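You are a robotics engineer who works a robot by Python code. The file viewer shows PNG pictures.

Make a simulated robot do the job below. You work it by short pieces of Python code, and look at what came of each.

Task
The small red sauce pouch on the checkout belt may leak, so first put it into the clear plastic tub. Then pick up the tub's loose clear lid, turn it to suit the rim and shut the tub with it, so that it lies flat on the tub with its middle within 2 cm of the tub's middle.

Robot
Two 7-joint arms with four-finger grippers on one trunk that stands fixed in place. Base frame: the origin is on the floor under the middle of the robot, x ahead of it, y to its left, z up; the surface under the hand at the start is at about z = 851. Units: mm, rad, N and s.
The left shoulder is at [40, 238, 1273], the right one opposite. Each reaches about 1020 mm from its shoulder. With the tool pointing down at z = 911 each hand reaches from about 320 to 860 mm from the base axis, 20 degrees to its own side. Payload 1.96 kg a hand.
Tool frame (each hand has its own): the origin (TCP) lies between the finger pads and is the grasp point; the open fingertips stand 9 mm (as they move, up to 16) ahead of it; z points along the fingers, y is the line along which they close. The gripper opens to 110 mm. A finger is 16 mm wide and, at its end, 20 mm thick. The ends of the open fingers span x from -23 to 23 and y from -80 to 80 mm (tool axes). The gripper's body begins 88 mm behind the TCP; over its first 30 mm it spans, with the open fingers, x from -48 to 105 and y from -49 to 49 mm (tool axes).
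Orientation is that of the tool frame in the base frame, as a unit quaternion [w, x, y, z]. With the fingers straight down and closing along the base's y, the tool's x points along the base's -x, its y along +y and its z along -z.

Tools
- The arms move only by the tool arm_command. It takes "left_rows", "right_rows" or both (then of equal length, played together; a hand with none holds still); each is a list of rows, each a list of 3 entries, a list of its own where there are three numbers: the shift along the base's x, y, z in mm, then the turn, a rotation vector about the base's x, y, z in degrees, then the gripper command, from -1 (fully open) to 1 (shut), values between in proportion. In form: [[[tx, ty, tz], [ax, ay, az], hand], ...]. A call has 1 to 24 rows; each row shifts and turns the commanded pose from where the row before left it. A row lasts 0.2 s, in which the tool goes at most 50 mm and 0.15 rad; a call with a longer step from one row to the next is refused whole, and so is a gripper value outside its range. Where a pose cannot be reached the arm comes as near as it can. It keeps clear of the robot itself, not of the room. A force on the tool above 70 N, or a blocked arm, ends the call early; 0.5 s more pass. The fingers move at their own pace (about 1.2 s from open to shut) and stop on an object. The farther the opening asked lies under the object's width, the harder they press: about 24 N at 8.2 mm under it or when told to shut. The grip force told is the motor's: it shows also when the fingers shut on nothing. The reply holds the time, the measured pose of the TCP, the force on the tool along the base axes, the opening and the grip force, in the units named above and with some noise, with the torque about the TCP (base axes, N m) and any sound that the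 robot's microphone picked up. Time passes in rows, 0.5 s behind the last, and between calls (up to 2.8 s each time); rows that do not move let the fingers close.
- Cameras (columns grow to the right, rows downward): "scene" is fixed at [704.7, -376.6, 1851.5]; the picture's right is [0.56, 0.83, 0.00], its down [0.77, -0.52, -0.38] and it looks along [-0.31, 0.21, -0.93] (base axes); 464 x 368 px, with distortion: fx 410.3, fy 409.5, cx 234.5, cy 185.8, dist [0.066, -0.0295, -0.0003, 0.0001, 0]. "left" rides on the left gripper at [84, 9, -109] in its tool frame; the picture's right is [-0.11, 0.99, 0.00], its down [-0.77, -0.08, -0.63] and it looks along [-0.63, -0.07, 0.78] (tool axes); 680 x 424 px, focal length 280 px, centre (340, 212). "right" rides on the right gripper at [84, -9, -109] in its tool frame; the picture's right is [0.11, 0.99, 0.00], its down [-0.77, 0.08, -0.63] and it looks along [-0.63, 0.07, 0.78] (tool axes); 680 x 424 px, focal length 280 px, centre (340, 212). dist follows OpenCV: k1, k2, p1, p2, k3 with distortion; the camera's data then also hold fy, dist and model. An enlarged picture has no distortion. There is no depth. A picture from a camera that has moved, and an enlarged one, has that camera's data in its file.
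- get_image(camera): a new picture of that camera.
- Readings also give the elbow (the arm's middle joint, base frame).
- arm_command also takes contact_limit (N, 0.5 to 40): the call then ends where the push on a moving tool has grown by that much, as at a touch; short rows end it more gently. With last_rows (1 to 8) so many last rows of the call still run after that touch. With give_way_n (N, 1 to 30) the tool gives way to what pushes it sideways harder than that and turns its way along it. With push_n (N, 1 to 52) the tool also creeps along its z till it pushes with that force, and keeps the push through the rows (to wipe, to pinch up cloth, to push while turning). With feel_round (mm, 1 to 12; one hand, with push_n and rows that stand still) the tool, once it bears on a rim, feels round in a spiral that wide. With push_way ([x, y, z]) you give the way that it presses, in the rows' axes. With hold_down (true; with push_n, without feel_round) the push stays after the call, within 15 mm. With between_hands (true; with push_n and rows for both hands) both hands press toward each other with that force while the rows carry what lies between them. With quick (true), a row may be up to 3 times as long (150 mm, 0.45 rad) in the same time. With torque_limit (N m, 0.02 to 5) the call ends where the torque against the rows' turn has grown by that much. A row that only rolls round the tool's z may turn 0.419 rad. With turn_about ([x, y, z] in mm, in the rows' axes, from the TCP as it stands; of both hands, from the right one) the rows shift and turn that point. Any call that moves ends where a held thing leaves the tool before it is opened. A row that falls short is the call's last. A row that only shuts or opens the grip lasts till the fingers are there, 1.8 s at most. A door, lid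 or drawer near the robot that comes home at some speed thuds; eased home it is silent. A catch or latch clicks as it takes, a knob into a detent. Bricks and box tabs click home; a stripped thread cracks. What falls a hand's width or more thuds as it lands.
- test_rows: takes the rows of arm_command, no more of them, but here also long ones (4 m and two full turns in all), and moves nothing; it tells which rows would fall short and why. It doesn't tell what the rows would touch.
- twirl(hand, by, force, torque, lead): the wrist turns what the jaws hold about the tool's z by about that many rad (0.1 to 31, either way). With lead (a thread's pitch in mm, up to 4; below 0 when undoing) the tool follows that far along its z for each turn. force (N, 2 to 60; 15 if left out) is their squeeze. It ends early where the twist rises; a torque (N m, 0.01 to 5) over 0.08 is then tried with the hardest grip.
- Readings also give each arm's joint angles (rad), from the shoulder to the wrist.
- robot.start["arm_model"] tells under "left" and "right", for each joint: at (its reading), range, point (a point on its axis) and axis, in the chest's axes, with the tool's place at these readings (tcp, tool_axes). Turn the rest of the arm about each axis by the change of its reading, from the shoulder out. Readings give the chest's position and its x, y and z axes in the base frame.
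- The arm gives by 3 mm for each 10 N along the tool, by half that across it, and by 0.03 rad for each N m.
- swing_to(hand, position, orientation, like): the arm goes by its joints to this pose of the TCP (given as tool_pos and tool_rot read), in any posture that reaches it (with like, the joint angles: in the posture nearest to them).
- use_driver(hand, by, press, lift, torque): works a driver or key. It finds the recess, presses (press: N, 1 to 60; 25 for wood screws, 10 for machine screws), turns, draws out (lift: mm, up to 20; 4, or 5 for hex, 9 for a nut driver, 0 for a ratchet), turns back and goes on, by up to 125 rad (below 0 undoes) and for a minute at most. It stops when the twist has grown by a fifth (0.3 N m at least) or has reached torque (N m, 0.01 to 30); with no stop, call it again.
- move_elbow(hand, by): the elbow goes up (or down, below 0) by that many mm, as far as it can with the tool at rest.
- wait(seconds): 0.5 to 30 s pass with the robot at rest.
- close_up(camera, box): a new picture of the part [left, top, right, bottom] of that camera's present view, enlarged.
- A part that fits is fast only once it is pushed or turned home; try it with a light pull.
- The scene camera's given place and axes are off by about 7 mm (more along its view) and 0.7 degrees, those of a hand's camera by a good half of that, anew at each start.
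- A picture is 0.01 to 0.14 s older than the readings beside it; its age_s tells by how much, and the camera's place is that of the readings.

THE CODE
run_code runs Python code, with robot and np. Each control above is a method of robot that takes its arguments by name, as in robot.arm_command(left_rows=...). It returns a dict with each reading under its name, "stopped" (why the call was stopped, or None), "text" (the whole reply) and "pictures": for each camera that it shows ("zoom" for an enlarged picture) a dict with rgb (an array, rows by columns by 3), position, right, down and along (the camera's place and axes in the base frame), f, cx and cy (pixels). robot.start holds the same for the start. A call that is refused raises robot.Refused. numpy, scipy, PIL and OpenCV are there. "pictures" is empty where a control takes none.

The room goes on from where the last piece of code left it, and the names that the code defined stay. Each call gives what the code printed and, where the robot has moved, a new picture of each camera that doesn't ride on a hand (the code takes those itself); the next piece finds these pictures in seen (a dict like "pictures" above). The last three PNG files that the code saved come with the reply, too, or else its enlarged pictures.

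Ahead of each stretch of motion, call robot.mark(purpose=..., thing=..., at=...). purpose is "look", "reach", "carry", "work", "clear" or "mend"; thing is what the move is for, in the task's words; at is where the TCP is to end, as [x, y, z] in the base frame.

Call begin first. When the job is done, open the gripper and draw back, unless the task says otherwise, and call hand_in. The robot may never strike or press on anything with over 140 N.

Request:
begin()

```text
The code runs in /workdir/runs/start0.
t: 0.0
left_tool_pos: [435.5, 95.1, 1187.6]
left_tool_rot: [0.0, 0.111, 0.994, 0.001]
left_wrist_force: [0.1, 0.0, -0.2]
left_ft_torque: [-0.01, 0.01, 0.01]
left_gripper_width: 110.1
left_grasp_force: 0.0
left_joint angles: [1.847, 0.543, -1.487, 2.138, -1.909, 1.998, -2.41]
left_elbow: [421.3, 439.0, 1384.9]
right_tool_pos: [380.9, -233.0, 1271.5]
right_tool_rot: [0.0, 0.111, 0.994, 0.0]
right_wrist_force: [-0.6, 0.1, -0.3]
right_ft_torque: [0.01, -0.03, -0.02]
right_gripper_width: 110.1
right_grasp_force: 0.0
right_joint angles: [1.852, 0.853, -1.18, 2.25, -1.96, 2.436, -2.328]
right_elbow: [338.0, -552.9, 1372.8]
chest position: [1.0, 0.2, 1273.7]
chest axes: [[1.0, 0.0, 0.0], [0.0, 1.0, 0.0], [0.0, 0.0, 1.0]]
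at 0 s; pictures: scene
```

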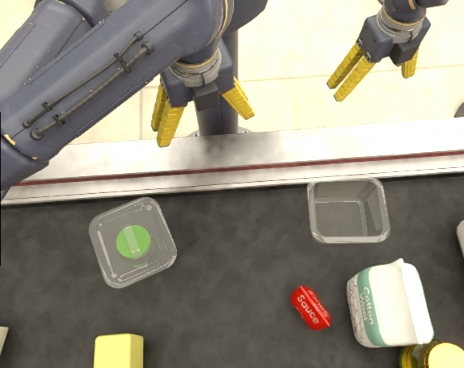

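```python
from PIL import Image
import json
print(robot.start.keys())
print(robot.start['text'])
print(robot.start['arm_model'])
def save(p,name,s=1):
    im=Image.fromarray(p['rgb'])
    if s!=1: im=im.resize((int(im.width*s),int(im.height*s)),Image.LANCZOS)
    im.save(name)
def info(p): return {k:v for k,v in p.items() if k!='rgb'}
S=robot.get_image(camera='scene')['pictures']['scene']; print(info(S))
L=robot.get_image(camera='left')['pictures']['left']; print(info(L))
R=robot.get_image(camera='right')['pictures']['right']; print(info(R))
save(S,'s.png',2);save(L,'l.png',1.5);save(R,'r.png',1.5)
```

```text
dict_keys(['stopped', 'text', 't', 'left_tool_pos', 'left_tool_rot', 'left_wrist_force', 'left_ft_torque', 'left_gripper_width', 'left_grasp_force', 'left_joint angles', 'left_elbow', 'right_tool_pos', 'right_tool_rot', 'right_wrist_force', 'right_ft_torque', 'right_gripper_width', 'right_grasp_force', 'right_joint angles', 'right_elbow', 'chest position', 'chest axes', 'pictures', 'arm_model'])
t: 0.0
left_tool_pos: [435.5, 95.1, 1187.6]
left_tool_rot: [0.0, 0.111, 0.994, 0.001]
left_wrist_force: [0.1, 0.0, -0.2]
left_ft_torque: [-0.01, 0.01, 0.01]
left_gripper_width: 110.1
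left_grasp_force: 0.0
left_joint angles: [1.847, 0.543, -1.487, 2.138, -1.909, 1.998, -2.41]
left_elbow: [421.3, 439.0, 1384.9]
right_tool_pos: [380.9, -233.0, 1271.5]
right_tool_rot: [0.0, 0.111, 0.994, 0.0]
right_wrist_force: [-0.6, 0.1, -0.3]
right_ft_torque: [0.01, -0.03, -0.02]
right_gripper_width: 110.1
right_grasp_force: 0.0
right_joint angles: [1.852, 0.853, -1.18, 2.25, -1.96, 2.436, -2.328]
right_elbow: [338.0, -552.9, 1372.8]
chest position: [1.0, 0.2, 1273.7]
chest axes: [[1.0, 0.0, 0.0], [0.0, 1.0, 0.0], [0.0, 0.0, 1.0]]
{'left': {'at': [1.84708, 0.5435, -1.48632, 2.13838, -1.90922, 1.9984, -2.40995], 'range': [[-1.15192, 2.96706], [-0.40143, 2.56563], [-2.56563, 2.56563], [0.03491, 2.51327], [-2.86234, 2.86234], [-2.86234, 2.86234], [-3.00197, 3.00197]], 'point': [[40.0, 161.1, 0.0], [40.0, 238.3, 0.0], [149.3, 307.0, 31.0], [420.0, 439.0, 110.7], [446.6, 328.6, 127.9], [436.3, 95.7, 142.2], [436.3, 95.7, 87.2]], 'axis': [[0.0, -1.0, 0.0], [-0.2729, 0.0, 0.9621], [-0.8234, -0.5172, -0.2335], [0.3138, -0.0721, -0.9467], [0.0439, 0.9971, -0.0614], [0.7065, 0.5012, 0.4996], [0.0004, 0.0006, 1.0]], 'slides': [False, False, False, False, False, False, False], 'tcp': [436.2, 95.6, -85.6], 'tool_axes': [[-0.9754, 0.2204, 0.0002], [0.2204, 0.9754, -0.0007], [-0.0004, -0.0006, -1.0]]}, 'right': {'at': [1.85179, 0.85347, -1.17932, 2.24903, -1.95948, 2.437, -2.32844], 'range': [[-1.15192, 2.96706], [-0.40143, 2.56563], [-2.56563, 2.56563], [0.03491, 2.51327], [-2.86234, 2.86234], [-2.86234, 2.86234], [-3.00197, 3.00197]], 'point': [[40.0, -161.1, 0.0], [40.0, -238.3, 0.0], [123.8, -338.4, 24.2], [338.1, -551.7, 99.2], [370.8, -454.5, 150.9], [380.7, -233.6, 226.0], [380.7, -233.5, 171.0]], 'axis': [[0.0, -1.0, 0.0], [0.2774, 0.0, -0.9608], [0.6316, -0.7536, 0.1824], [-0.5326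, -0.2508, 0.8083], [0.0425, 0.946, 0.3215], [-0.4813, 0.7202, -0.4997], [-0.0004, 0.0005, -1.0]], 'slides': [False, False, False, False, False, False, False], 'tcp': [380.6, -233.5, -1.9], 'tool_axes': [[-0.975, 0.2222, 0.0005], [0.2222, 0.975, 0.0004], [-0.0004, 0.0005, -1.0]]}}
{'position': array([ 704.7, -376.6, 1851.5]), 'right': array([0.5574, 0.8302, 0.    ]), 'down': array([ 0.769 , -0.5163, -0.377 ]), 'along': array([-0.313 ,  0.2102, -0.9262]), 'f': 410.3, 'cx': 234.5, 'cy': 185.8, 'fy': 409.5, 'dist': array([ 0.066 , -0.0295, -0.0003,  0.0001,  0.    ]), 'model': 'radial', 'age_s': 0.119}
{'position': array([ 357. ,  123.1, 1296. ]), 'right': array([3.237e-01, 9.462e-01, 1.000e-04]), 'down': array([ 0.7354, -0.2517,  0.6293]), 'along': array([ 0.5954, -0.2036, -0.7773]), 'f': 280.4, 'cx': 340.0, 'cy': 212.0, 'age_s': 0.022}
{'position': array([ 298.2, -223.1, 1379.3]), 'right': array([ 0.1175,  0.9931, -0.    ]), 'down': array([ 0.7723, -0.0913,  0.6287]), 'along': array([ 0.6243, -0.0738, -0.7777]), 'f': 280.4, 'cx': 340.0, 'cy': 212.0, 'age_s': 0.018}
at 0 s; pictures: s.png, l.png, r.png
```

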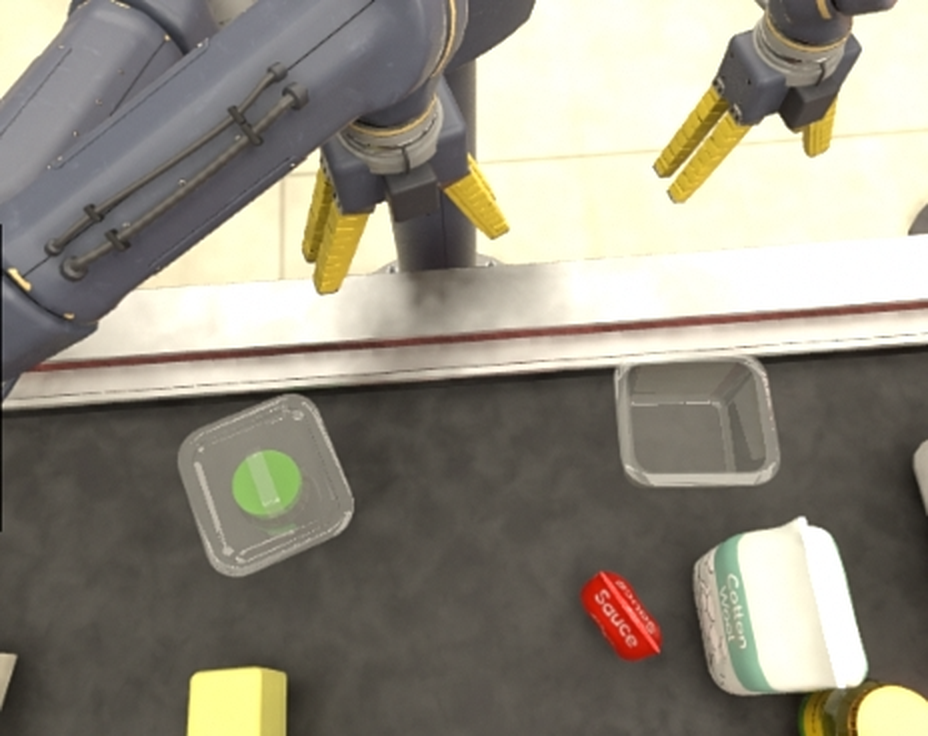

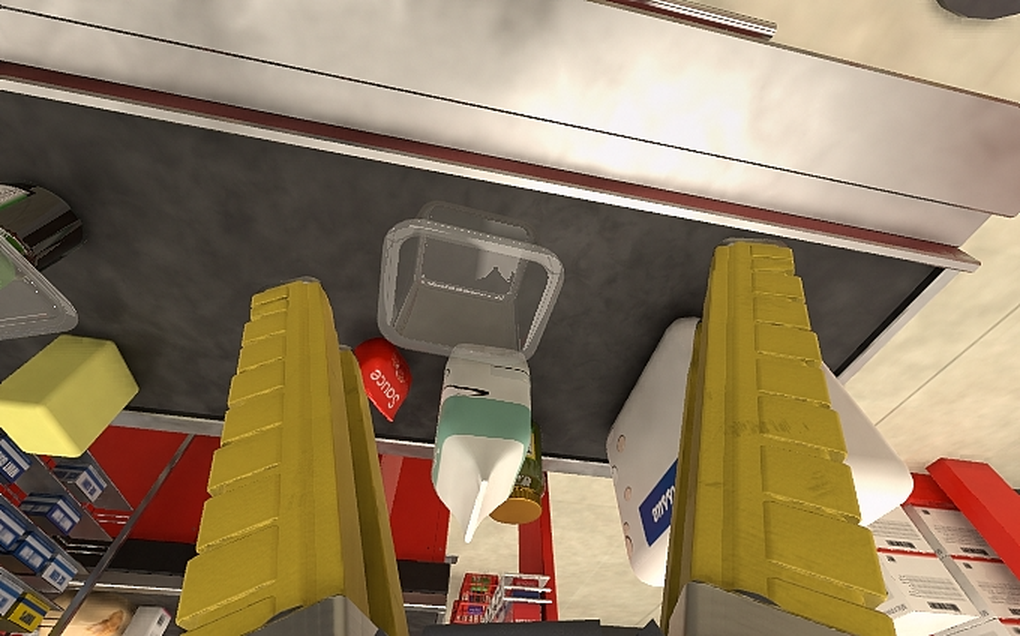

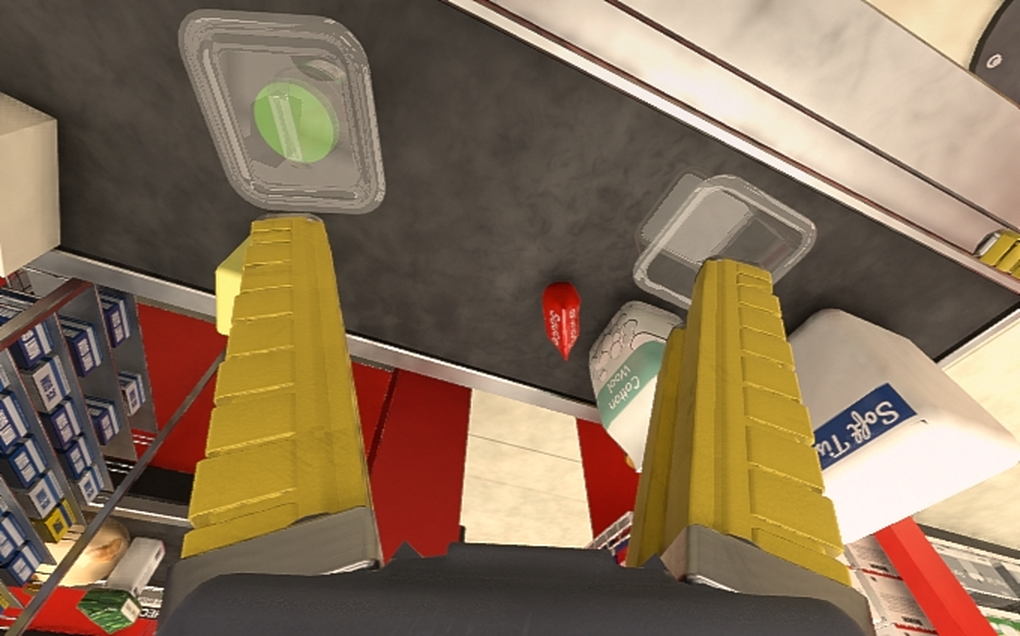

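```python
def zoom(cam,box,name=None):
    p=robot.close_up(camera=cam,box=box)['pictures']['zoom']
    if name: save(p,name)
    return p
ZSlid=zoom('scene',[75,185,195,300],'a.png'); print(ZSlid['rgb'].shape,info(ZSlid))
ZStub=zoom('scene',[295,165,400,255],'b.png'); print(ZStub['rgb'].shape,info(ZStub))
ZSp=zoom('scene',[275,270,365,345],'c.png'); print(ZSp['rgb'].shape,info(ZSp))
```

```text
(374, 464, 3) {'position': array([ 704.7, -376.6, 1851.5]), 'right': array([0.5574, 0.8302, 0.    ]), 'down': array([ 0.769 , -0.5163, -0.377 ]), 'along': array([-0.313 ,  0.2102, -0.9262]), 'f': 1337.8, 'cx': 553.7, 'cy': 2.5, 'age_s': 0.119}
(374, 464, 3) {'position': array([ 704.7, -376.6, 1851.5]), 'right': array([0.5574, 0.8302, 0.    ]), 'down': array([ 0.769 , -0.5163, -0.377 ]), 'along': array([-0.313 ,  0.2102, -0.9262]), 'f': 1706.4, 'cx': -234.3, 'cy': 86.3, 'age_s': 0.119}
(374, 464, 3) {'position': array([ 704.7, -376.6, 1851.5]), 'right': array([0.5574, 0.8302, 0.    ]), 'down': array([ 0.769 , -0.5163, -0.377 ]), 'along': array([-0.313 ,  0.2102, -0.9262]), 'f': 2062.0, 'cx': -193.8, 'cy': -420.4, 'age_s': 0.119}
at 0 s; pictures: a.png, b.png, c.png
```

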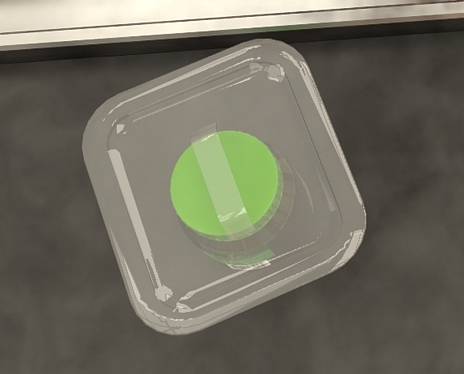

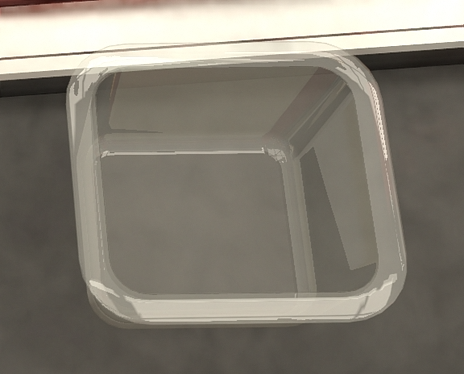

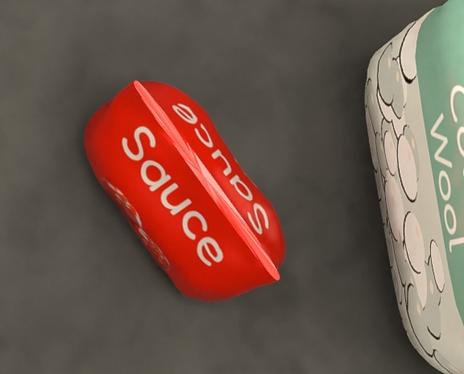

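```python
ZRlid=zoom('right',[105,0,275,155],'a.png'); print(ZRlid['rgb'].shape,info(ZRlid))
ZRtub=zoom('right',[410,100,560,220],'b.png'); print(ZRtub['rgb'].shape,info(ZRtub))
ZRp=zoom('right',[335,175,425,255],'c.png'); print(ZRp['rgb'].shape,info(ZRp))
```

```text
(424, 680, 3) {'position': array([ 298.2, -223.1, 1379.3]), 'right': array([ 0.1175,  0.9931, -0.    ]), 'down': array([ 0.7723, -0.0913,  0.6287]), 'along': array([ 0.6243, -0.0738, -0.7777]), 'f': 767.1, 'cx': 750.3, 'cy': 579.9, 'age_s': 0.018}
(424, 680, 3) {'position': array([ 298.2, -223.1, 1379.3]), 'right': array([ 0.1175,  0.9931, -0.    ]), 'down': array([ 0.7723, -0.0913,  0.6287]), 'along': array([ 0.6243, -0.0738, -0.7777]), 'f': 990.8, 'cx': -172.3, 'cy': 395.7, 'age_s': 0.018}
(424, 680, 3) {'position': array([ 298.2, -223.1, 1379.3]), 'right': array([ 0.1175,  0.9931, -0.    ]), 'down': array([ 0.7723, -0.0913,  0.6287]), 'along': array([ 0.6243, -0.0738, -0.7777]), 'f': 1486.2, 'cx': 128.0, 'cy': 196.1, 'age_s': 0.018}
at 0 s; pictures: a.png, b.png, c.png
```

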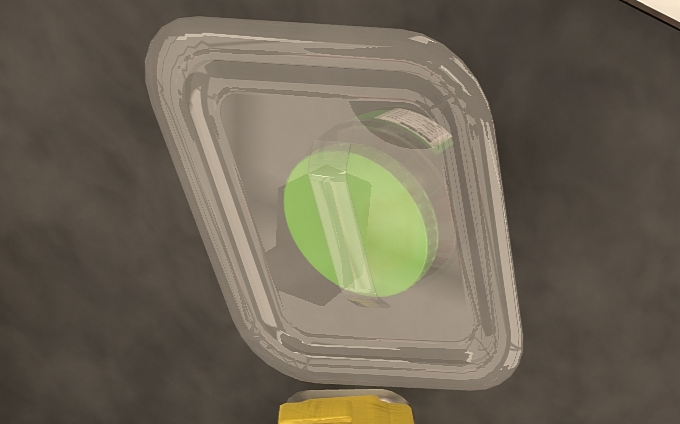

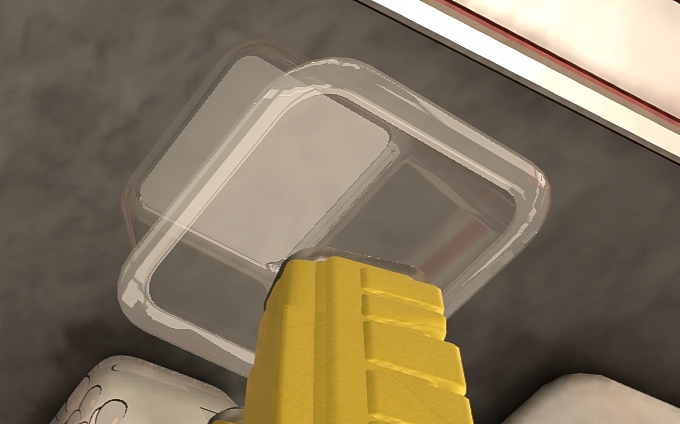

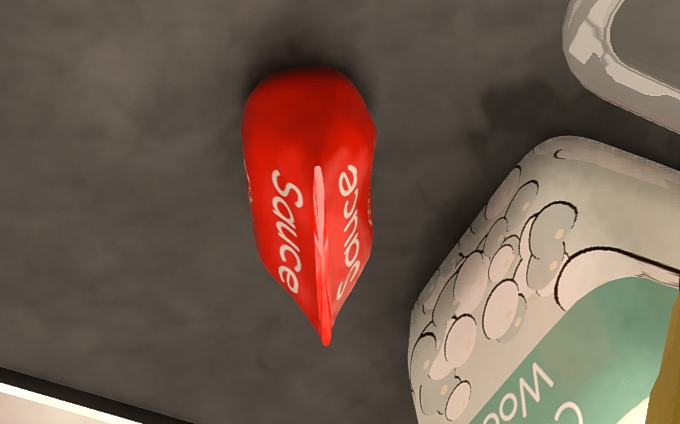

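```python
ZLlid=zoom('left',[0,105,130,235],'a.png'); print(ZLlid['rgb'].shape,info(ZLlid))
ZLtub=zoom('left',[240,125,390,250],'b.png'); print(ZLtub['rgb'].shape,info(ZLtub))
ZLp=zoom('left',[215,212,305,292],'c.png'); print(ZLp['rgb'].shape,info(ZLp))
```

```text
(424, 680, 3) {'position': array([ 357. ,  123.1, 1296. ]), 'right': array([3.237e-01, 9.462e-01, 1.000e-04]), 'down': array([ 0.7354, -0.2517,  0.6293]), 'along': array([ 0.5954, -0.2036, -0.7773]), 'f': 914.6, 'cx': 1108.9, 'cy': 349.0, 'age_s': 0.022}
(424, 680, 3) {'position': array([ 357. ,  123.1, 1296. ]), 'right': array([3.237e-01, 9.462e-01, 1.000e-04]), 'down': array([ 0.7354, -0.2517,  0.6293]), 'along': array([ 0.5954, -0.2036, -0.7773]), 'f': 951.2, 'cx': 424.8, 'cy': 295.1, 'age_s': 0.022}
(424, 680, 3) {'position': array([ 357. ,  123.1, 1296. ]), 'right': array([3.237e-01, 9.462e-01, 1.000e-04]), 'down': array([ 0.7354, -0.2517,  0.6293]), 'along': array([ 0.5954, -0.2036, -0.7773]), 'f': 1486.2, 'cx': 764.0, 'cy': -0.0, 'age_s': 0.022}
at 0 s; pictures: a.png, b.png, c.png
```

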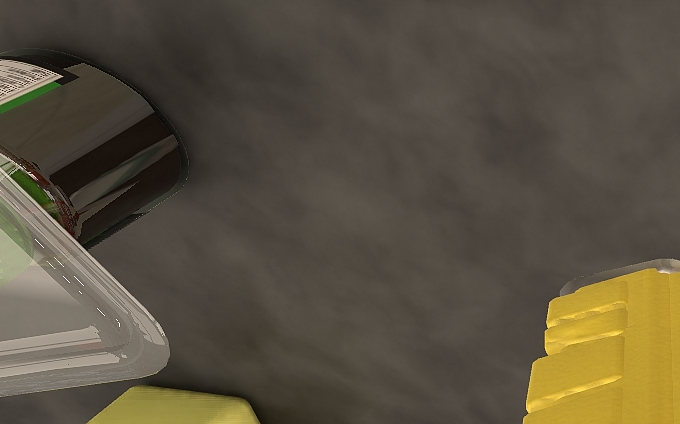

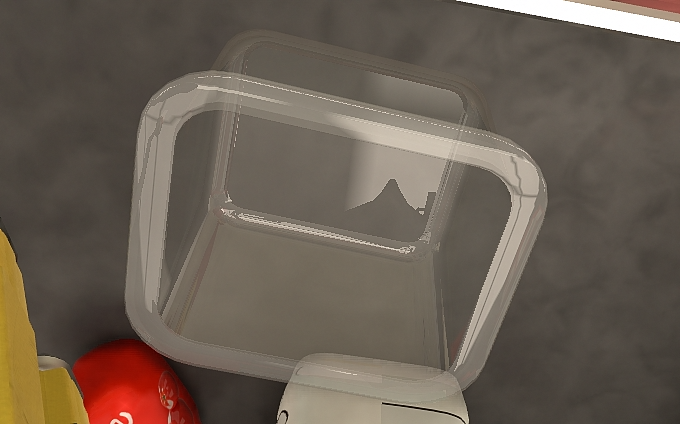

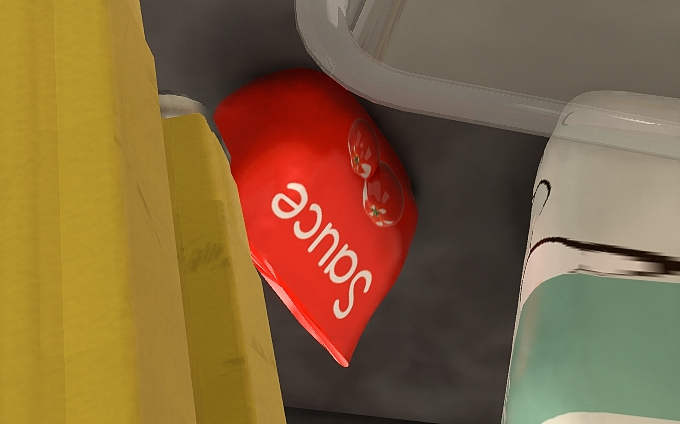

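```python
import cv2
from scipy.optimize import least_squares
from scipy.spatial.transform import Rotation as Ro
def ray(p,u,v):
    if 'dist' in p:
        K=np.array([[p['f'],0,p['cx']],[0,p['fy'],p['cy']],[0,0,1]])
        x,y=cv2.undistortPoints(np.array([[[u,v]]],float),K,p['dist'])[0,0]
    else: x=(u-p['cx'])/p['f'];y=(v-p['cy'])/p['f']
    d=p['along']+x*p['right']+y*p['down']; return np.array(p['position']),d/np.linalg.norm(d)
def onz(p,u,v,z):
    o,d=ray(p,u,v); return o+d*(z-o[2])/d[2]
def tri(*obs):
    A=np.zeros((3,3));b=np.zeros(3);rs=[]
    for p,u,v in obs:
        o,d=ray(p,u,v);M=np.eye(3)-np.outer(d,d);A+=M;b+=M@o;rs.append((o,M))
    X=np.linalg.solve(A,b); return X.round(1),[round(float(np.linalg.norm(M@(X-o))),1) for o,M in rs]
def proj(p,X):
    X=np.atleast_2d(X)-p['position'];z=X@p['along']
    return np.c_[p['cx']+p['f']*(X@p['right'])/z,p['cy']+p['f']*(X@p['down'])/z]
print('pouch near',tri((ZSp,136,81),(ZRp,318,166)))
print('pouch far',tri((ZSp,279,279),(ZRp,326,346),(ZLp,346,366)),tri((ZRp,326,346),(ZLp,346,366)))
def rr_sd(P,cx,cy,th,a,b,r):
    c,s=np.cos(th),np.sin(th);d=P[:,:2]-[cx,cy]
    q=np.abs(np.c_[d@[c,s],d@[-s,c]])-[a/2-r,b/2-r]
    return np.linalg.norm(np.maximum(q,0),axis=1)+np.minimum(q.max(1),0)-r
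def rr_pts(cx,cy,z,th,a,b,r,n=10):
    out=[]
    for k,(sx,sy) in enumerate([(1,1),(-1,1),(-1,-1),(1,-1)]):
        for t in np.linspace(0,np.pi/2,n)+k*np.pi/2:
            out.append([sx*(a/2-r)+r*np.cos(t),sy*(b/2-r)+r*np.sin(t)])
    o=np.array(out);c,s=np.cos(th),np.sin(th)
    return np.c_[cx+o@[c,-s],cy+o@[s,c],np.full(len(o),z)]
def fit_rr(obs,x0):
    def f(x):
        return np.concatenate([rr_sd(np.array([onz(p,u,v,x[2]) for u,v in pts]),x[0],x[1],*x[3:]) for p,pts in obs])
    r=least_squares(f,x0); return r.x,r.fun
tubL=[(137,150),(131,230),(125,300),(136,335),(170,358),(220,371),(280,383),(470,385),(490,350),(520,275),(547,200),(538,160),(500,135),(400,111),(300,89),(210,71),(165,83),(143,112)]
tubR=[(335,57),(370,66),(450,115),(530,164),(550,190),(540,225),(500,266),(455,310),(240,373),(180,346),(135,322),(118,292),(127,258),(200,165),(270,85),(300,64)]
tubS=[(67,100),(73,190),(80,275),(95,308),(135,324),(250,324),(360,321),(395,304),(407,270),(396,180),(385,105),(365,60),(325,43),(220,43),(120,44),(80,62)]
x,f=fit_rr([(ZLtub,tubL),(ZRtub,tubR)],[550,10,940,-.5,130,170,25]);print(x.round(2),np.degrees(x[3]),f.round(1)); tub0=x
x,f=fit_rr([(ZLtub,tubL),(ZRtub,tubR),(ZStub,tubS)],[550,10,940,-.5,130,170,25]);print(x.round(2),np.degrees(x[3]),f.round(1))
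lidR=[(146,60),(158,28),(195,16),(300,22),(410,30),(455,47),(485,85),(497,130),(510,240),(522,345),(513,378),(480,390),(400,388),(310,382),(270,368),(240,335),(195,215),(155,105)]
lidS=[(82,140),(90,115),(108,97),(180,67),(255,39),(285,42),(305,62),(335,135),(366,210),(365,240),(345,264),(265,300),(185,334),(155,330),(135,308),(108,225)]
lidL=[(50,215),(100,266),(155,323),(170,350),(160,372),(100,384),(20,394)]
x,f=fit_rr([(ZRlid,lidR),(ZSlid,lidS),(ZLlid,lidL)],[400,-400,960,-.2,150,150,25]);print(x.round(2),np.degrees(x[3]),f.round(1))
x,f=fit_rr([(ZRlid,lidR),(ZLlid,lidL)],x);print(x.round(2),np.degrees(x[3]),f.round(1)); lid0=x
```

```text
pouch near (array([ 669.5, -183.3,  911.8]), [7.4, 7.4])
pouch far (array([ 765.1, -187.5,  924.2]), [10.8, 7.7, 5.7]) (array([ 759.4, -191.3,  925.6]), [3.7, 3.7])
[ 5.8683e+02 -4.1200e+00  9.4642e+02 -5.7000e-01  1.6137e+02  1.7515e+02
  3.2920e+01] -32.77355248938561 [-1.7 -1.3 -0.6  1.9  2.8  4.7  5.8  3.7  2.7  3.   2.3  0.7 -2.  -1.7
 -1.8 -2.2 -2.6 -2.6  2.9  3.   2.1  1.1 -0.5 -3.1 -4.6 -3.8 -4.7 -4.9
 -5.8 -2.   2.6  2.6  1.1  2.8]
[ 5.8770e+02  1.8300e+00  9.4938e+02 -5.7000e-01  1.5997e+02  1.7738e+02
  2.6890e+01] -32.769622165943474 [  2.1   2.5   3.1   2.7   2.7   4.9   6.   -4.8  -4.8  -4.5  -5.5  -6.9
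  -2.8  -2.   -2.   -2.6  -2.2   0.7   2.4   1.5   0.6  -0.4  -5.6 -14.2
 -14.1 -13.3  -2.8  -3.1  -3.7   2.4   8.7   8.7   5.8   4.6 -12.2 -10.9
 -10.4  -7.9  -1.5  -0.3   0.7   7.1  12.1  14.3  15.2  13.6   7.5   5.9
   6.3  -3.9]
[ 3.8381e+02 -4.3564e+02  9.6289e+02 -1.8000e-01  1.7466e+02  1.5742e+02
  3.0080e+01] -10.267429874255734 [ 0.2  0.5  0.8  1.4  1.5  0.6 -0.6 -0.7 -1.2 -2.  -4.2 -5.6 -4.  -4.6
 -3.1  0.   0.7  0.6  0.  -1.7 -1.5 -0.7 -1.2  0.5  2.9  3.9  5.2  5.7
  4.1  4.   4.2  2.1 -0.1  0.  -1.7 -2.4 -3.6 -2.7 -0.3  1.7  1.6]
[ 3.8180e+02 -4.3552e+02  9.6386e+02 -1.8000e-01  1.7399e+02  1.5637e+02
  3.2750e+01] -10.537474110941494 [ 0.3  0.1 -1.  -0.2  0.1  0.9  0.4  0.1 -0.2 -0.7 -1.1 -3.6 -2.2 -2.5
 -0.9 -0.3  0.3  0.5  0.4 -0.2 -0.5  1.2  2.3  3.3  3.4]
at 0 s; pictures: none, as the robot has not moved
```

```python
np.set_printoptions(suppress=True,linewidth=160)
ZSb=zoom('scene',[325,250,464,368],'a.png'); print(info(ZSb))
ZLb=zoom('left',[250,220,400,370],'b.png'); print(info(ZLb))
ZRb=zoom('right',[350,185,480,320],'c.png'); print(info(ZRb))
```

```text
{'position': array([ 704.7, -376.6, 1851.5]), 'right': array([0.5574, 0.8302, 0.    ]), 'down': array([ 0.769 , -0.5163, -0.377 ]), 'along': array([-0.313 ,  0.2102, -0.9262]), 'f': 1312.2, 'cx': -271.2, 'cy': -202.2, 'age_s': 0.119}
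{'position': array([ 357. ,  123.1, 1296. ]), 'right': array([0.3237, 0.9462, 0.0001]), 'down': array([ 0.7354, -0.2517,  0.6293]), 'along': array([ 0.5954, -0.2036, -0.7773]), 'f': 792.6, 'cx': 382.4, 'cy': -22.6, 'age_s': 0.022}
{'position': array([ 298.2, -223.1, 1379.3]), 'right': array([ 0.1175,  0.9931, -0.    ]), 'down': array([ 0.7723, -0.0913,  0.6287]), 'along': array([ 0.6243, -0.0738, -0.7777]), 'f': 880.7, 'cx': 104.4, 'cy': 84.8, 'age_s': 0.018}
at 0 s; pictures: a.png, b.png, c.png
```

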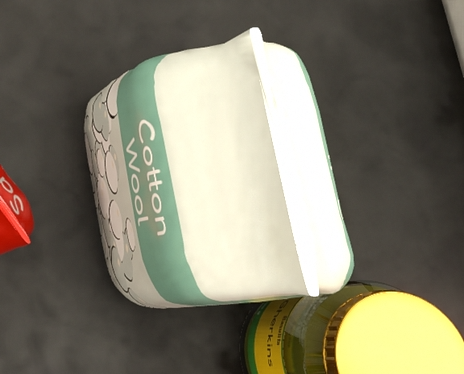

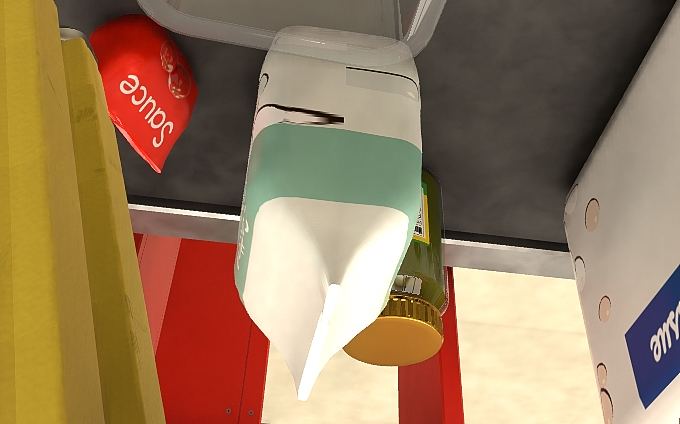

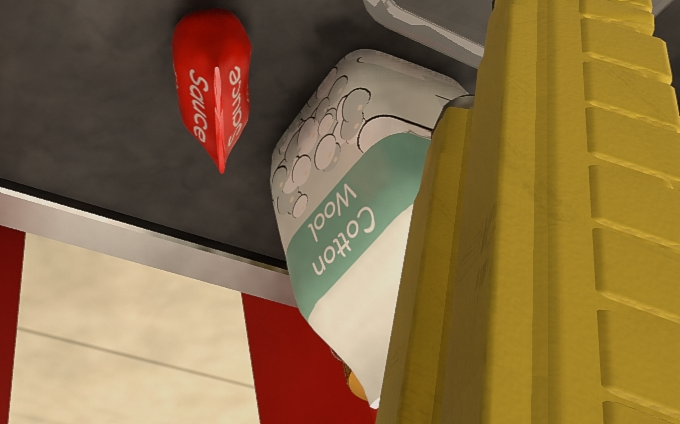

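```python
print('bag top near',tri((ZSb,255,29),(ZLb,334,286)))
print('bag top far',tri((ZSb,314,295),(ZLb,302,400)),tri((ZRb,374,407),(ZLb,302,400)),tri((ZRb,374,407),(ZSb,314,295)))
print('W',tri((ZSb,133,150),(ZRb,347,193)))
print('n',tri((ZSb,158,226),(ZRb,320,267)))
print('l',tri((ZSb,140,222),(ZRb,314,232)))
for uv in [(85,125),(95,200),(108,270)]: print(onz(ZSb,*uv,875).round())
for uv in [(340,58),(300,110),(272,165)]: print(onz(ZRb,*uv,870).round())
# belt edge near (dark line)
for p,pts in [(S,[(0,205),(230,191),(463,174)]),(L,[(0,62),(300,116),(600,173)]),(R,[(298,0),(480,98),(660,200)])]:
    P=np.array([onz(p,u,v,851) for u,v in pts]); d=P[-1]-P[0]; print(P.round(),np.degrees(np.arctan2(d[1],d[0])), (P[:,:2]@[np.cos(np.radians(-31)),np.sin(np.radians(-31))]).round(1))
# tub bottom corners
print(tri((ZLtub,228,212),(ZRtub,140,210)))
print(tri((ZLtub,412,250),(ZRtub,275,268)))
print(tri((ZStub,280,155),(ZRtub,397,150)))
```

```text
bag top near (array([ 736.4,  -27. , 1067.5]), [8.2, 8.2])
bag top far (array([ 866.9, -100.6, 1065. ]), [7.9, 7.9]) (array([ 857.7, -106.1, 1059.4]), [4.5, 4.5]) (array([ 874.9,  -95.3, 1046.9]), [7.8, 7.8])
W (array([761.2, -98.8, 950.8]), [8.7, 8.7])
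n (array([ 804.2, -123. ,  978.5]), [6.8, 6.8])
l (array([ 798.9, -122.5,  950.5]), [6.5, 6.5])
[733. -83. 875.]
[ 778. -111.  875.]
[ 819. -134.  875.]
[702. -99. 870.]
[ 749. -126.  870.]
[ 805. -148.  870.]
[[  79. -673.  851.]
 [ 372. -168.  851.]
 [ 672.  366.  851.]] 60.251227933640834 [414.1 405.4 388. ]
[[ 281. -363.  851.]
 [ 490.   10.  851.]
 [ 765.  488.  851.]] 60.34253451626022 [427.6 415.2 404.7]
[[ 308. -288.  851.]
 [ 487.   12.  851.]
 [ 774.  475.  851.]] 58.54995244129084 [412.1 411.3 419.1]
(array([599. , -74.3, 860. ]), [1.0, 1.0])
(array([654. ,  12.6, 857.8]), [4.1, 4.1])
(array([584.5,  83.1, 846.8]), [8.7, 8.7])
at 0 s; pictures: none, as the robot has not moved
```

```python
def Rq(q): return Ro.from_quat([q[1],q[2],q[3],q[0]])
Rdown=Ro.from_matrix(np.array([[-1,0,0],[0,1,0],[0,0,-1.]]))
def Ryaw(d): return Ro.from_euler('z',d,degrees=True)*Rdown
def g_of(w): return float(np.clip(1-2*w/110,-1,1))
cmd={'p':np.array(robot.start['right_tool_pos'],float),'R':Rq(robot.start['right_tool_rot']),'w':110.}
from scipy.special import comb
def plan(pts,Rt=None,w=None,vmax=42,amax=7.5,n=None,start=None,rspan=(0,1),wspan=(0,1)):
    """Bezier path through control points, eased in and out."""
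    st=start or cmd
    C=np.vstack([st['p']]+[np.array(p,float) for p in pts]);m=len(C)-1
    t=np.linspace(0,1,400);B=sum(comb(m,i)*(t**i*(1-t)**(m-i))[:,None]*C[i] for i in range(m+1))
    s=np.r_[0,np.cumsum(np.linalg.norm(np.diff(B,axis=0),axis=1))];Ls=max(s[-1],1e-6)
    Rt=Rt if Rt is not None else st['R'];w=st['w'] if w is None else w
    rv=np.degrees((Rt*st['R'].inv()).as_rotvec())
    def prof(n):
        k=np.arange(n)+.5;r=max(1,min(3,n/2.5));v=np.minimum(1,np.minimum(k,n-k)/r);return np.r_[0,np.cumsum(v)]/v.sum()
    def sp(u,a): return np.clip((u-a[0])/(a[1]-a[0]),0,1)
    if n is None:
        n=2
        while np.diff(prof(n)).max()*Ls>vmax or np.diff(sp(prof(n),rspan)).max()*np.linalg.norm(rv)>amax: n+=1
    u=prof(n);P=np.c_[[np.interp(u*Ls,s,B[:,i]) for i in range(3)]].T if s[-1]>1e-6 else np.tile(C[0],(n+1,1))
    ur=sp(u,rspan);uw=sp(u,wspan)
    rows=[[[float(x) for x in P[i+1]-P[i]],[float(x) for x in rv*(ur[i+1]-ur[i])],g_of(st['w']+(w-st['w'])*uw[i+1])] for i in range(n)]
    return rows,{'p':C[-1].copy(),'R':Rt,'w':w},P
last=None
def show(r):
    Rm=Rq(r['right_tool_rot']);e=(Rm*Rdown.inv()).as_euler('zyx',degrees=True)
    print('t',r['t'],'stopped',r['stopped'],'| pos',r['right_tool_pos'],'yaw/pitch/roll',e.round(2),'F',r['right_wrist_force'],'T',r['right_ft_torque'],'w',r['right_gripper_width'],'gf',r['right_grasp_force'])
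    for l in r['text'].splitlines():
        if not l.startswith(('t:','left_','chest','right_tool','right_wrist_force:','right_ft_torque:','right_gr','right_joint','right_elbow')): print('   ',l)
def run(rows,end,**kw):
    global last
    r=robot.arm_command(right_rows=rows,**kw);last=r;cmd.update(end)
    if r['stopped']: cmd['p']=np.array(r['right_tool_pos'],float)
    show(r);return r
seq=[([712,-189,995],-3),([714,-189,885],-3),([690,-180,1010],-3),([587,-3,1010],12),([587,-3,890],12),([587,-3,1010],12),([382,-435,1060],-10.5),([382,-435,980],-10.5),([382,-435,1040],-10.5),([587,-3,1020],57),([587,-3,965],57)]
st=dict(cmd);rows=[]
for p,y in seq:
    rows.append([list(map(float,np.array(p)-st['p'])),list(map(float,np.degrees((Ryaw(y)*st['R'].inv()).as_rotvec()))),-0.4]);st={'p':np.array(p,float),'R':Ryaw(y)}
print(robot.test_rows(right_rows=rows)['text'])
```

```text
right hand would fall short: row 10, 11 (row 10: joint 7 at its end (1 is at the shoulder); short by 64.0 mm and 0.157 rad; another posture of the arm reaches the last pose)
at 0 s; pictures: scene
```

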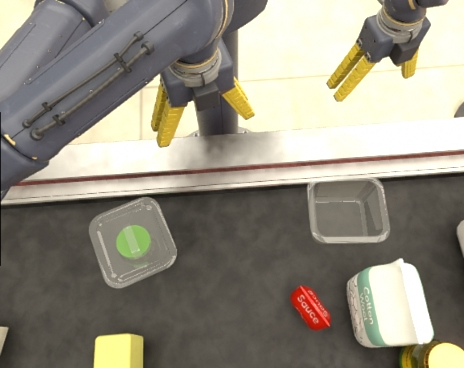

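```python
def test(seq,g=-0.4):
    st=dict(cmd);rows=[]
    for p,y in seq:
        rows.append([list(map(float,np.array(p)-st['p'])),list(map(float,np.degrees((Ryaw(y)*st['R'].inv()).as_rotvec()))),g]);st={'p':np.array(p,float),'R':Ryaw(y)}
    print(robot.test_rows(right_rows=rows)['text'])
base=[([712,-189,995],-3),([714,-189,885],-3),([690,-180,1010],-3),([587,-3,1010],-33),([587,-3,890],-33),([587,-3,1010],-33),([382,-435,1060],-10.5),([382,-435,980],-10.5),([382,-435,1020],-10.5)]
test(base+[([587,-3,1020],-123),([587,-3,965],-123),([587,-3,1080],-123)])
# tissue pack
for uv in [(840/1.5,310/1.5),(790/1.5,335/1.5),(900/1.5,335/1.5)]: print(onz(R,*uv,860).round())
for uv in [(690/1.5,318/1.5),(608/1.5,435/1.5)]: print(onz(L,*uv,860).round())
```

```text
every row is in reach
[760. 242. 860.]
[805. 180. 860.]
[826. 359. 860.]
[769. 236. 860.]
[991.  85. 860.]
at 0 s; pictures: scene
```

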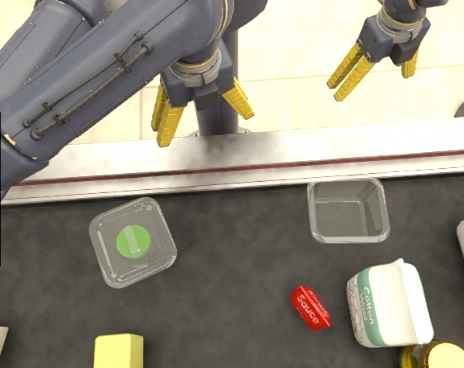

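```python
robot.mark(purpose='reach',thing='red sauce pouch',at=[713,-189,885])
rows,end,P=plan([[680,-195,1150],[712,-190,985]],Ryaw(-3),78)
print(len(rows))
r=run(rows,end)
R1=robot.get_image(camera='right')['pictures']['right'];save(R1,'r.png',1.5)
ZR1p=zoom('right',[270,70,450,230],'a.png');print(info(ZR1p))
```

```text
14
t 3.5 stopped None | pos [711.0, -191.0, 985.6] yaw/pitch/roll [-3.09  0.22  0.24] F [-0.4, 0.2, -0.9] T [-0.02, 0.02, 0.04] w 78.7 gf 2.0
    right joints allow a turn about the tool's z of: [6.109, -0.175]
{'position': array([ 629.6, -196.4, 1095.8]), 'right': array([-0.0521,  0.9986,  0.0033]), 'down': array([0.777 , 0.0384, 0.6284]), 'along': array([ 0.6274,  0.0353, -0.7779]), 'f': 743.1, 'cx': 287.0, 'cy': 376.3, 'age_s': 0.041}
at 4 s; pictures: scene, r.png, a.png
```

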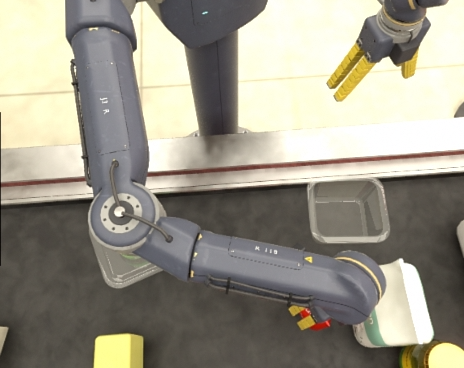

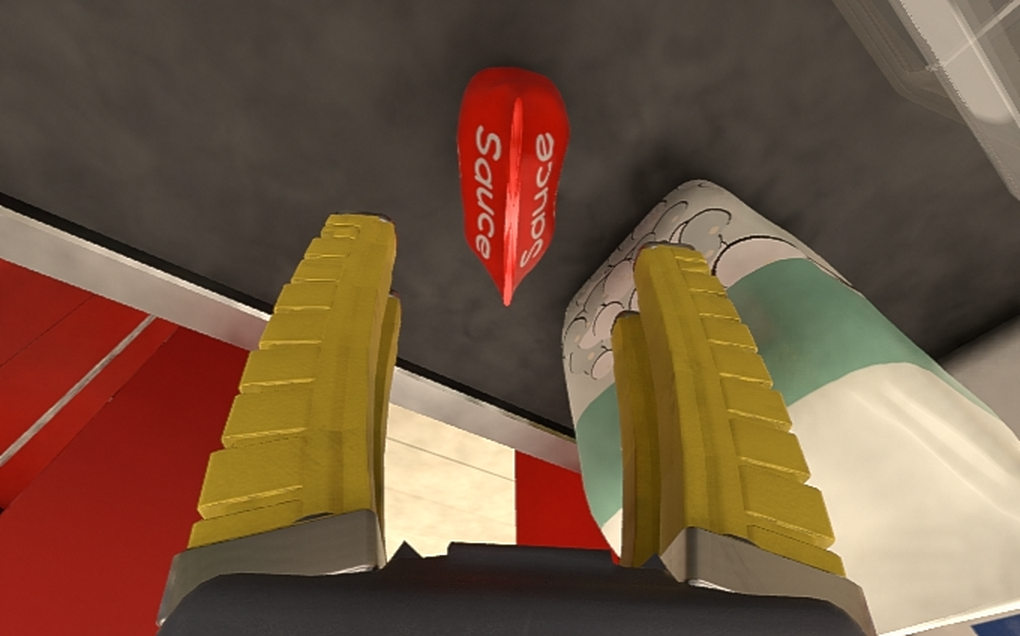

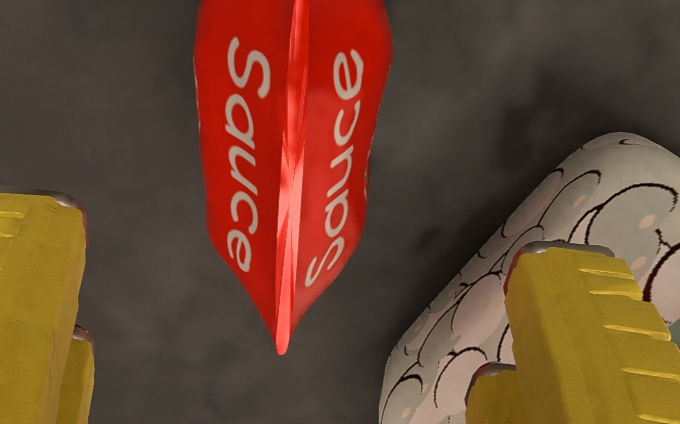

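```python
print(r['right_joint angles'],r['right_elbow'])
ZR1q=zoom('right',[260,35,430,210],'a.png');print(info(ZR1q))
ZL1=zoom('left',[150,130,350,330],'b.png')
ZR1t=zoom('right',[520,0,680,150],'c.png')
print('far',tri((ZRp,326,346),(ZR1p,282,354)),tri((ZRp,326,346),(ZR1p,282,354),(ZLp,346,366)))
print('near',tri((ZRp,318,166),(R1,519/1.5,97/1.5)))
```

```text
[1.452, 0.476, -1.511, 1.262, -2.264, 1.871, -2.899] [443.6, -413.2, 1223.4]
{'position': array([ 629.6, -196.4, 1095.7]), 'right': array([-0.0521,  0.9986,  0.0033]), 'down': array([0.777 , 0.0384, 0.6283]), 'along': array([ 0.6274,  0.0353, -0.7779]), 'f': 679.4, 'cx': 327.9, 'cy': 428.8, 'age_s': 0.03}
far (array([ 773.2, -190.2,  906.6]), [0.3, 0.3]) (array([ 758.7, -190.9,  926.1]), [3.6, 0.5, 3.9])
near (array([ 665.5, -190.6,  913.8]), [0.1, 0.1])
at 4 s; pictures: a.png, b.png, c.png
```

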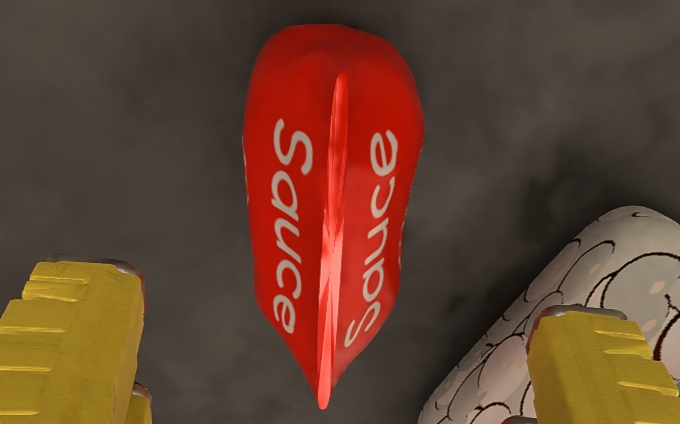

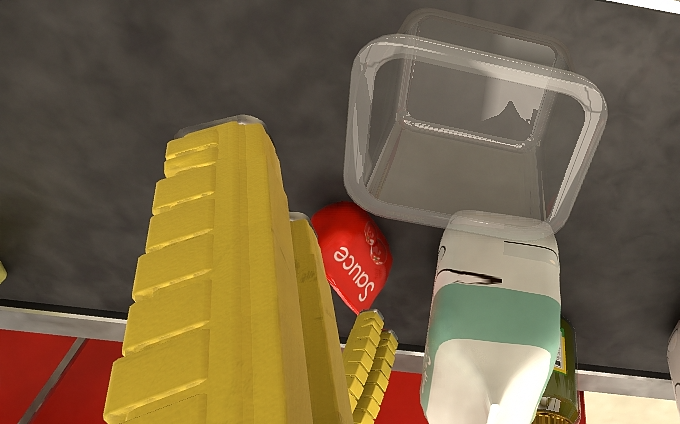

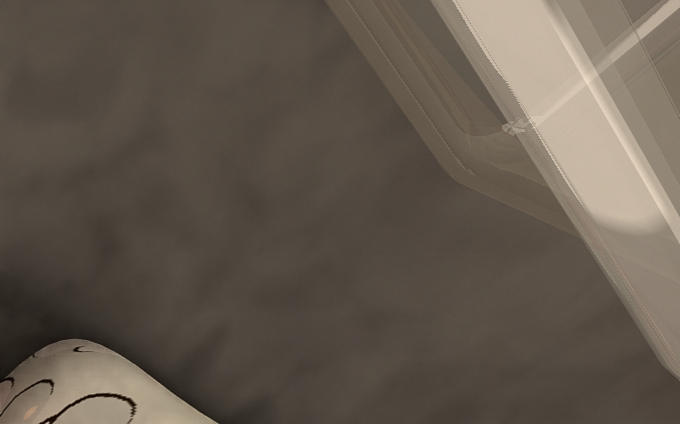

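```python
ZS1f=zoom('scene',[270,285,345,345],'a.png')
ZL1f=zoom('left',[225,260,305,330],'b.png')
ZR1f=zoom('right',[200,120,490,240],'c.png')
pose1=(np.array(last['right_tool_pos']),Rq(last['right_tool_rot']),last['right_gripper_width'])
for sx in(1,-1):
  for sy in(1,-1):
    X=pose1[0]+pose1[1].apply([15*sx,sy*(39+13),12])
    print(sx,sy,proj(ZS1f,X).round(),proj(ZL1f,X).round(),proj(ZR1f,X).round())
```

```text
1 1 [[356. -12.]] [[337.  92.]] [[582. 191.]]
1 -1 [[ 99. 152.]] [[ 29. 150.]] [[ 85. 143.]]
-1 1 [[409.  66.]] [[379. 151.]] [[539. 298.]]
-1 -1 [[150. 234.]] [[ 81. 205.]] [[102. 261.]]
at 4 s; pictures: a.png, b.png, c.png
```

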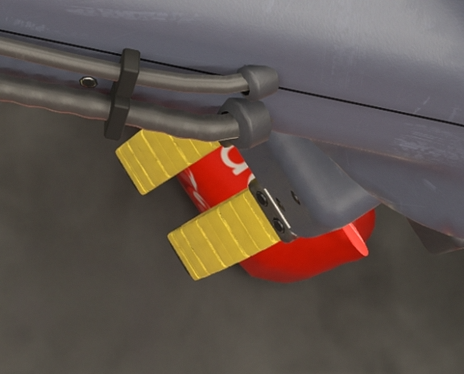

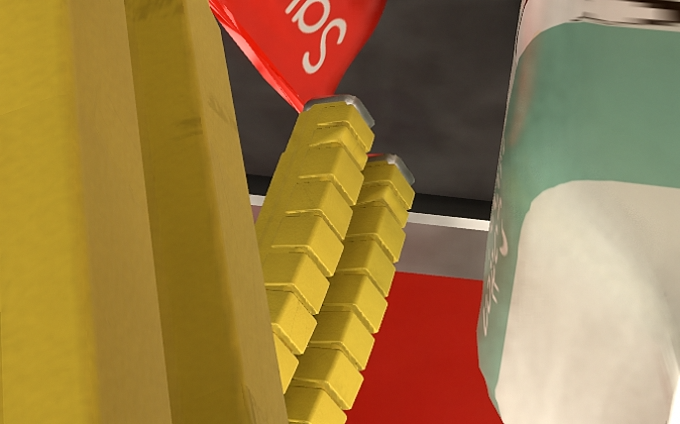

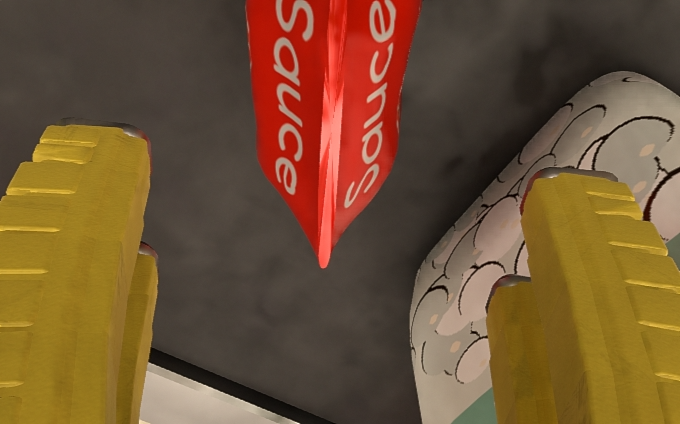

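```python
def corr(p,c):
    M=np.array([p['right'],p['down'],p['along']]).T
    U,_,Vt=np.linalg.svd(M);M=U@Vt
    M2=M@Ro.from_rotvec(np.radians(c[:3])).as_matrix()
    q=dict(p);q['right'],q['down'],q['along']=M2.T;q['position']=np.array(p['position'])+M@c[3:6];return q
def rays(p,uv):
    uv=np.array(uv,float)
    if 'dist' in p: return np.array([ray(p,u,v)[1] for u,v in uv])
    d=p['along']+((uv[:,0]-p['cx'])/p['f'])[:,None]*p['right']+((uv[:,1]-p['cy'])/p['f'])[:,None]*p['down']
    return d/np.linalg.norm(d,axis=1)[:,None]
def onzs(p,uv,z):
    d=rays(p,uv);o=p['position'];return o+d*((z-o[2])/d[:,2])[:,None]
def perr(p,uv,X):
    z=(X-p['position'])@p['along'];return (proj(p,X)[0]-uv)*z/p['f']
PTS={
 'p_near':([667,-190,920],[('S',ZSp,(137,82)),('R',ZRp,(318,168)),('R',ZR1q,(342,76))]),
 'p_far':([760,-190,922],[('S',ZSp,(278,278)),('R',ZRp,(326,344)),('R',ZR1q,(323,406)),('L',ZLp,(345,364))]),
 'S+a':([740,-175,900],[('S',ZSp,(254,205)),('R',ZR1q,(349,320)),('L',ZLp,(336,304))]),
 'S+b':([740,-175,900],[('S',ZSp,(268,224)),('R',ZR1q,(370,327)),('L',ZLp,(366,291))]),
 'S-a':([690,-205,900],[('S',ZSp,(124,139)),('R',ZR1q,(281,121)),('R',ZRp,(276,172))]),
 'bagn':([736,-27,1065],[('S',ZSb,(255,30)),('L',ZLb,(334,287))]),
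 'bagf':([860,-100,1062],[('S',ZSb,(314,294)),('L',ZLb,(302,399)),('R',ZRb,(375,406))]),
}
RR={'tub':([587,-3,946,-.57,160,175,30],[('L',ZLtub,tubL),('R',ZRtub,tubR),('S',ZStub,tubS)]),
    'lid':([382,-435,963,-.18,174,157,30],[('L',ZLlid,lidL),('R',ZRlid,lidR),('S',ZSlid,lidS)])}
def BA(verbose=True):
    x0=[np.zeros(18),np.zeros(6)]+[np.array(v[0],float) for v in PTS.values()]+[np.array(v[0],float) for v in RR.values()]
    idx=np.cumsum([0]+[len(a) for a in x0]);x0=np.concatenate(x0)
    def f(x,rep=False):
        parts=[x[idx[i]:idx[i+1]] for i in range(len(idx)-1)]
        C={'S':x[:6],'L':x[6:12],'R':x[12:18]};res={}
        res['prior']=np.r_[C['S']/[.5,.5,.5,5,5,8],C['L']/[.3,.3,.3,3,3,4],C['R']/[.3,.3,.3,3,3,4],parts[1]/2.5]
        T=lambda v:pose1[0]+pose1[1].apply(v)
        a=np.array([21,39.5,12])+parts[1][:3];b=np.array([-9,39.5,12])+parts[1][:3]+parts[1][3:]*.3
        q=corr(ZR1f,C['R']);m=np.array([1,-1,1])
        res['fing']=np.r_[perr(q,(528,180),T(a)),perr(q,(147,138),T(a*m)),perr(q,(492,285),T(b)),perr(q,(155,253),T(b*m))]/.5
        q=corr(ZL1f,C['L'])
        res['fingL']=np.r_[perr(q,(338,106),T([15,50,10])),perr(q,(380,165),T([-15,50,10]))]/2
        res['fingS']=perr(corr(ZS1f,C['S']),(154,215),T([0,-61,4]))/2
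        k=2
        for n,(_,obs) in PTS.items():
            res[n]=np.concatenate([perr(corr(p,C[c]),uv,parts[k]) for c,p,uv in obs])/1.0;k+=1
        for n,(_,obs) in RR.items():
            v=parts[k];k+=1
            res[n]=np.concatenate([rr_sd(onzs(corr(p,C[c]),uv,v[2]),v[0],v[1],*v[3:]) for c,p,uv in obs])/1.5
        return (res,C,dict(zip(list(PTS)+list(RR),parts[2:]))) if rep else np.concatenate(list(res.values()))
    r=least_squares(f,x0,loss='soft_l1',x_scale='jac')
    res,C,V=f(r.x,True)
    if verbose:
        for k,v in C.items(): print(k,v.round(2))
        for k,v in V.items(): print(k,v.round(1),np.degrees(v[3]).round(1) if len(v)>3 else '')
        for k,v in res.items(): print(k,v.round(1))
    return C,V
C,V=BA()
```

```text
S [-0.2  -0.56  0.42 -1.91 -0.72 19.44]
L [ 0.04  0.01  0.02 -1.01 -2.64 -1.49]
R [-0.34 -0.    0.05 -0.1   0.72 -7.02]
p_near [ 662.1 -190.9  926.2] 
p_far [ 758.6 -191.2  927. ] 
S+a [ 730.2 -181.2  921. ] 
S+b [ 740.4 -176.6  907.5] 
S-a [ 677.8 -206.4  906.8] 
bagn [ 731.2  -34.  1062.8] 
bagf [ 857.8 -105.8 1061.4] 
tub [584.7  -2.6 949.3  -0.6 161.4 175.1  33.5] -33.6
lid [ 381.  -439.7  961.7   -0.2  174.9  159.4   32.1] -10.2
prior [-0.4 -1.1  0.8 -0.4 -0.1  2.4  0.1  0.   0.1 -0.3 -0.9 -0.4 -1.1 -0.   0.2 -0.   0.2 -1.8 -1.3  0.6 -0.7 -0.1  0.1 -0.1]
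fing [ 0.1 -1.5 -0.   1.   0.2 -1.   0.1  0.9]
fingL [-0.6  0.3 -0.6  0.2]
fingS [-0.7  0.1]
p_near [-0.1  0.2  0.2  0.1 -0.  -0.1]
p_far [ 0.1 -0.   0.2 -0.4 -0.4 -0.2  0.2  0.6]
S+a [-1.1  0.6  3.1  0.1 -0.1  0.1]
S+b [ 0.3 -0.2 -0.4 -0.   0.1 -0. ]
S-a [ 0.1  0.2 -0.4 -0.4  0.5  0.1]
bagn [-0.1  0.   0.1  0. ]
bagf [ 0.3 -0.3  0.1  0.2 -0.6 -0.3]
tub [-0.  -0.2 -0.1  0.4  0.   0.9  1.3  0.   0.2 -0.  -0.4  0.4  0.3  0.4 -0.  -0.2 -0.  -0.2 -0.   0.1 -0.1 -0.2 -0.1 -0.5 -0.8  0.2 -0.5 -0.3 -1.2 -1.1  0.
  0.6 -0.4  0.2 -0.3  0.1  0.4  1.8  0.1  0.1 -0.4 -0.1 -0.4  0.3  0.5  0.9 -0.3 -0.1 -0.  -0.2]
lid [ 0.6  0.2 -0.5 -0.4 -0.3  0.3  0.2 -0.4 -0.3 -0.3  0.1  0.1  0.5  0.4  0.5  0.1 -0.6  0.1 -0.6  0.3 -0.1  0.4  0.2  0.1 -0.1  0.4  0.2  0.3  0.3 -0.5 -0.8
 -0.7 -0.2  0.5  0.6 -0.1 -0.2  0.  -0.1 -0.3 -0.1]
at 4 s; pictures: none, as the robot has not moved
```

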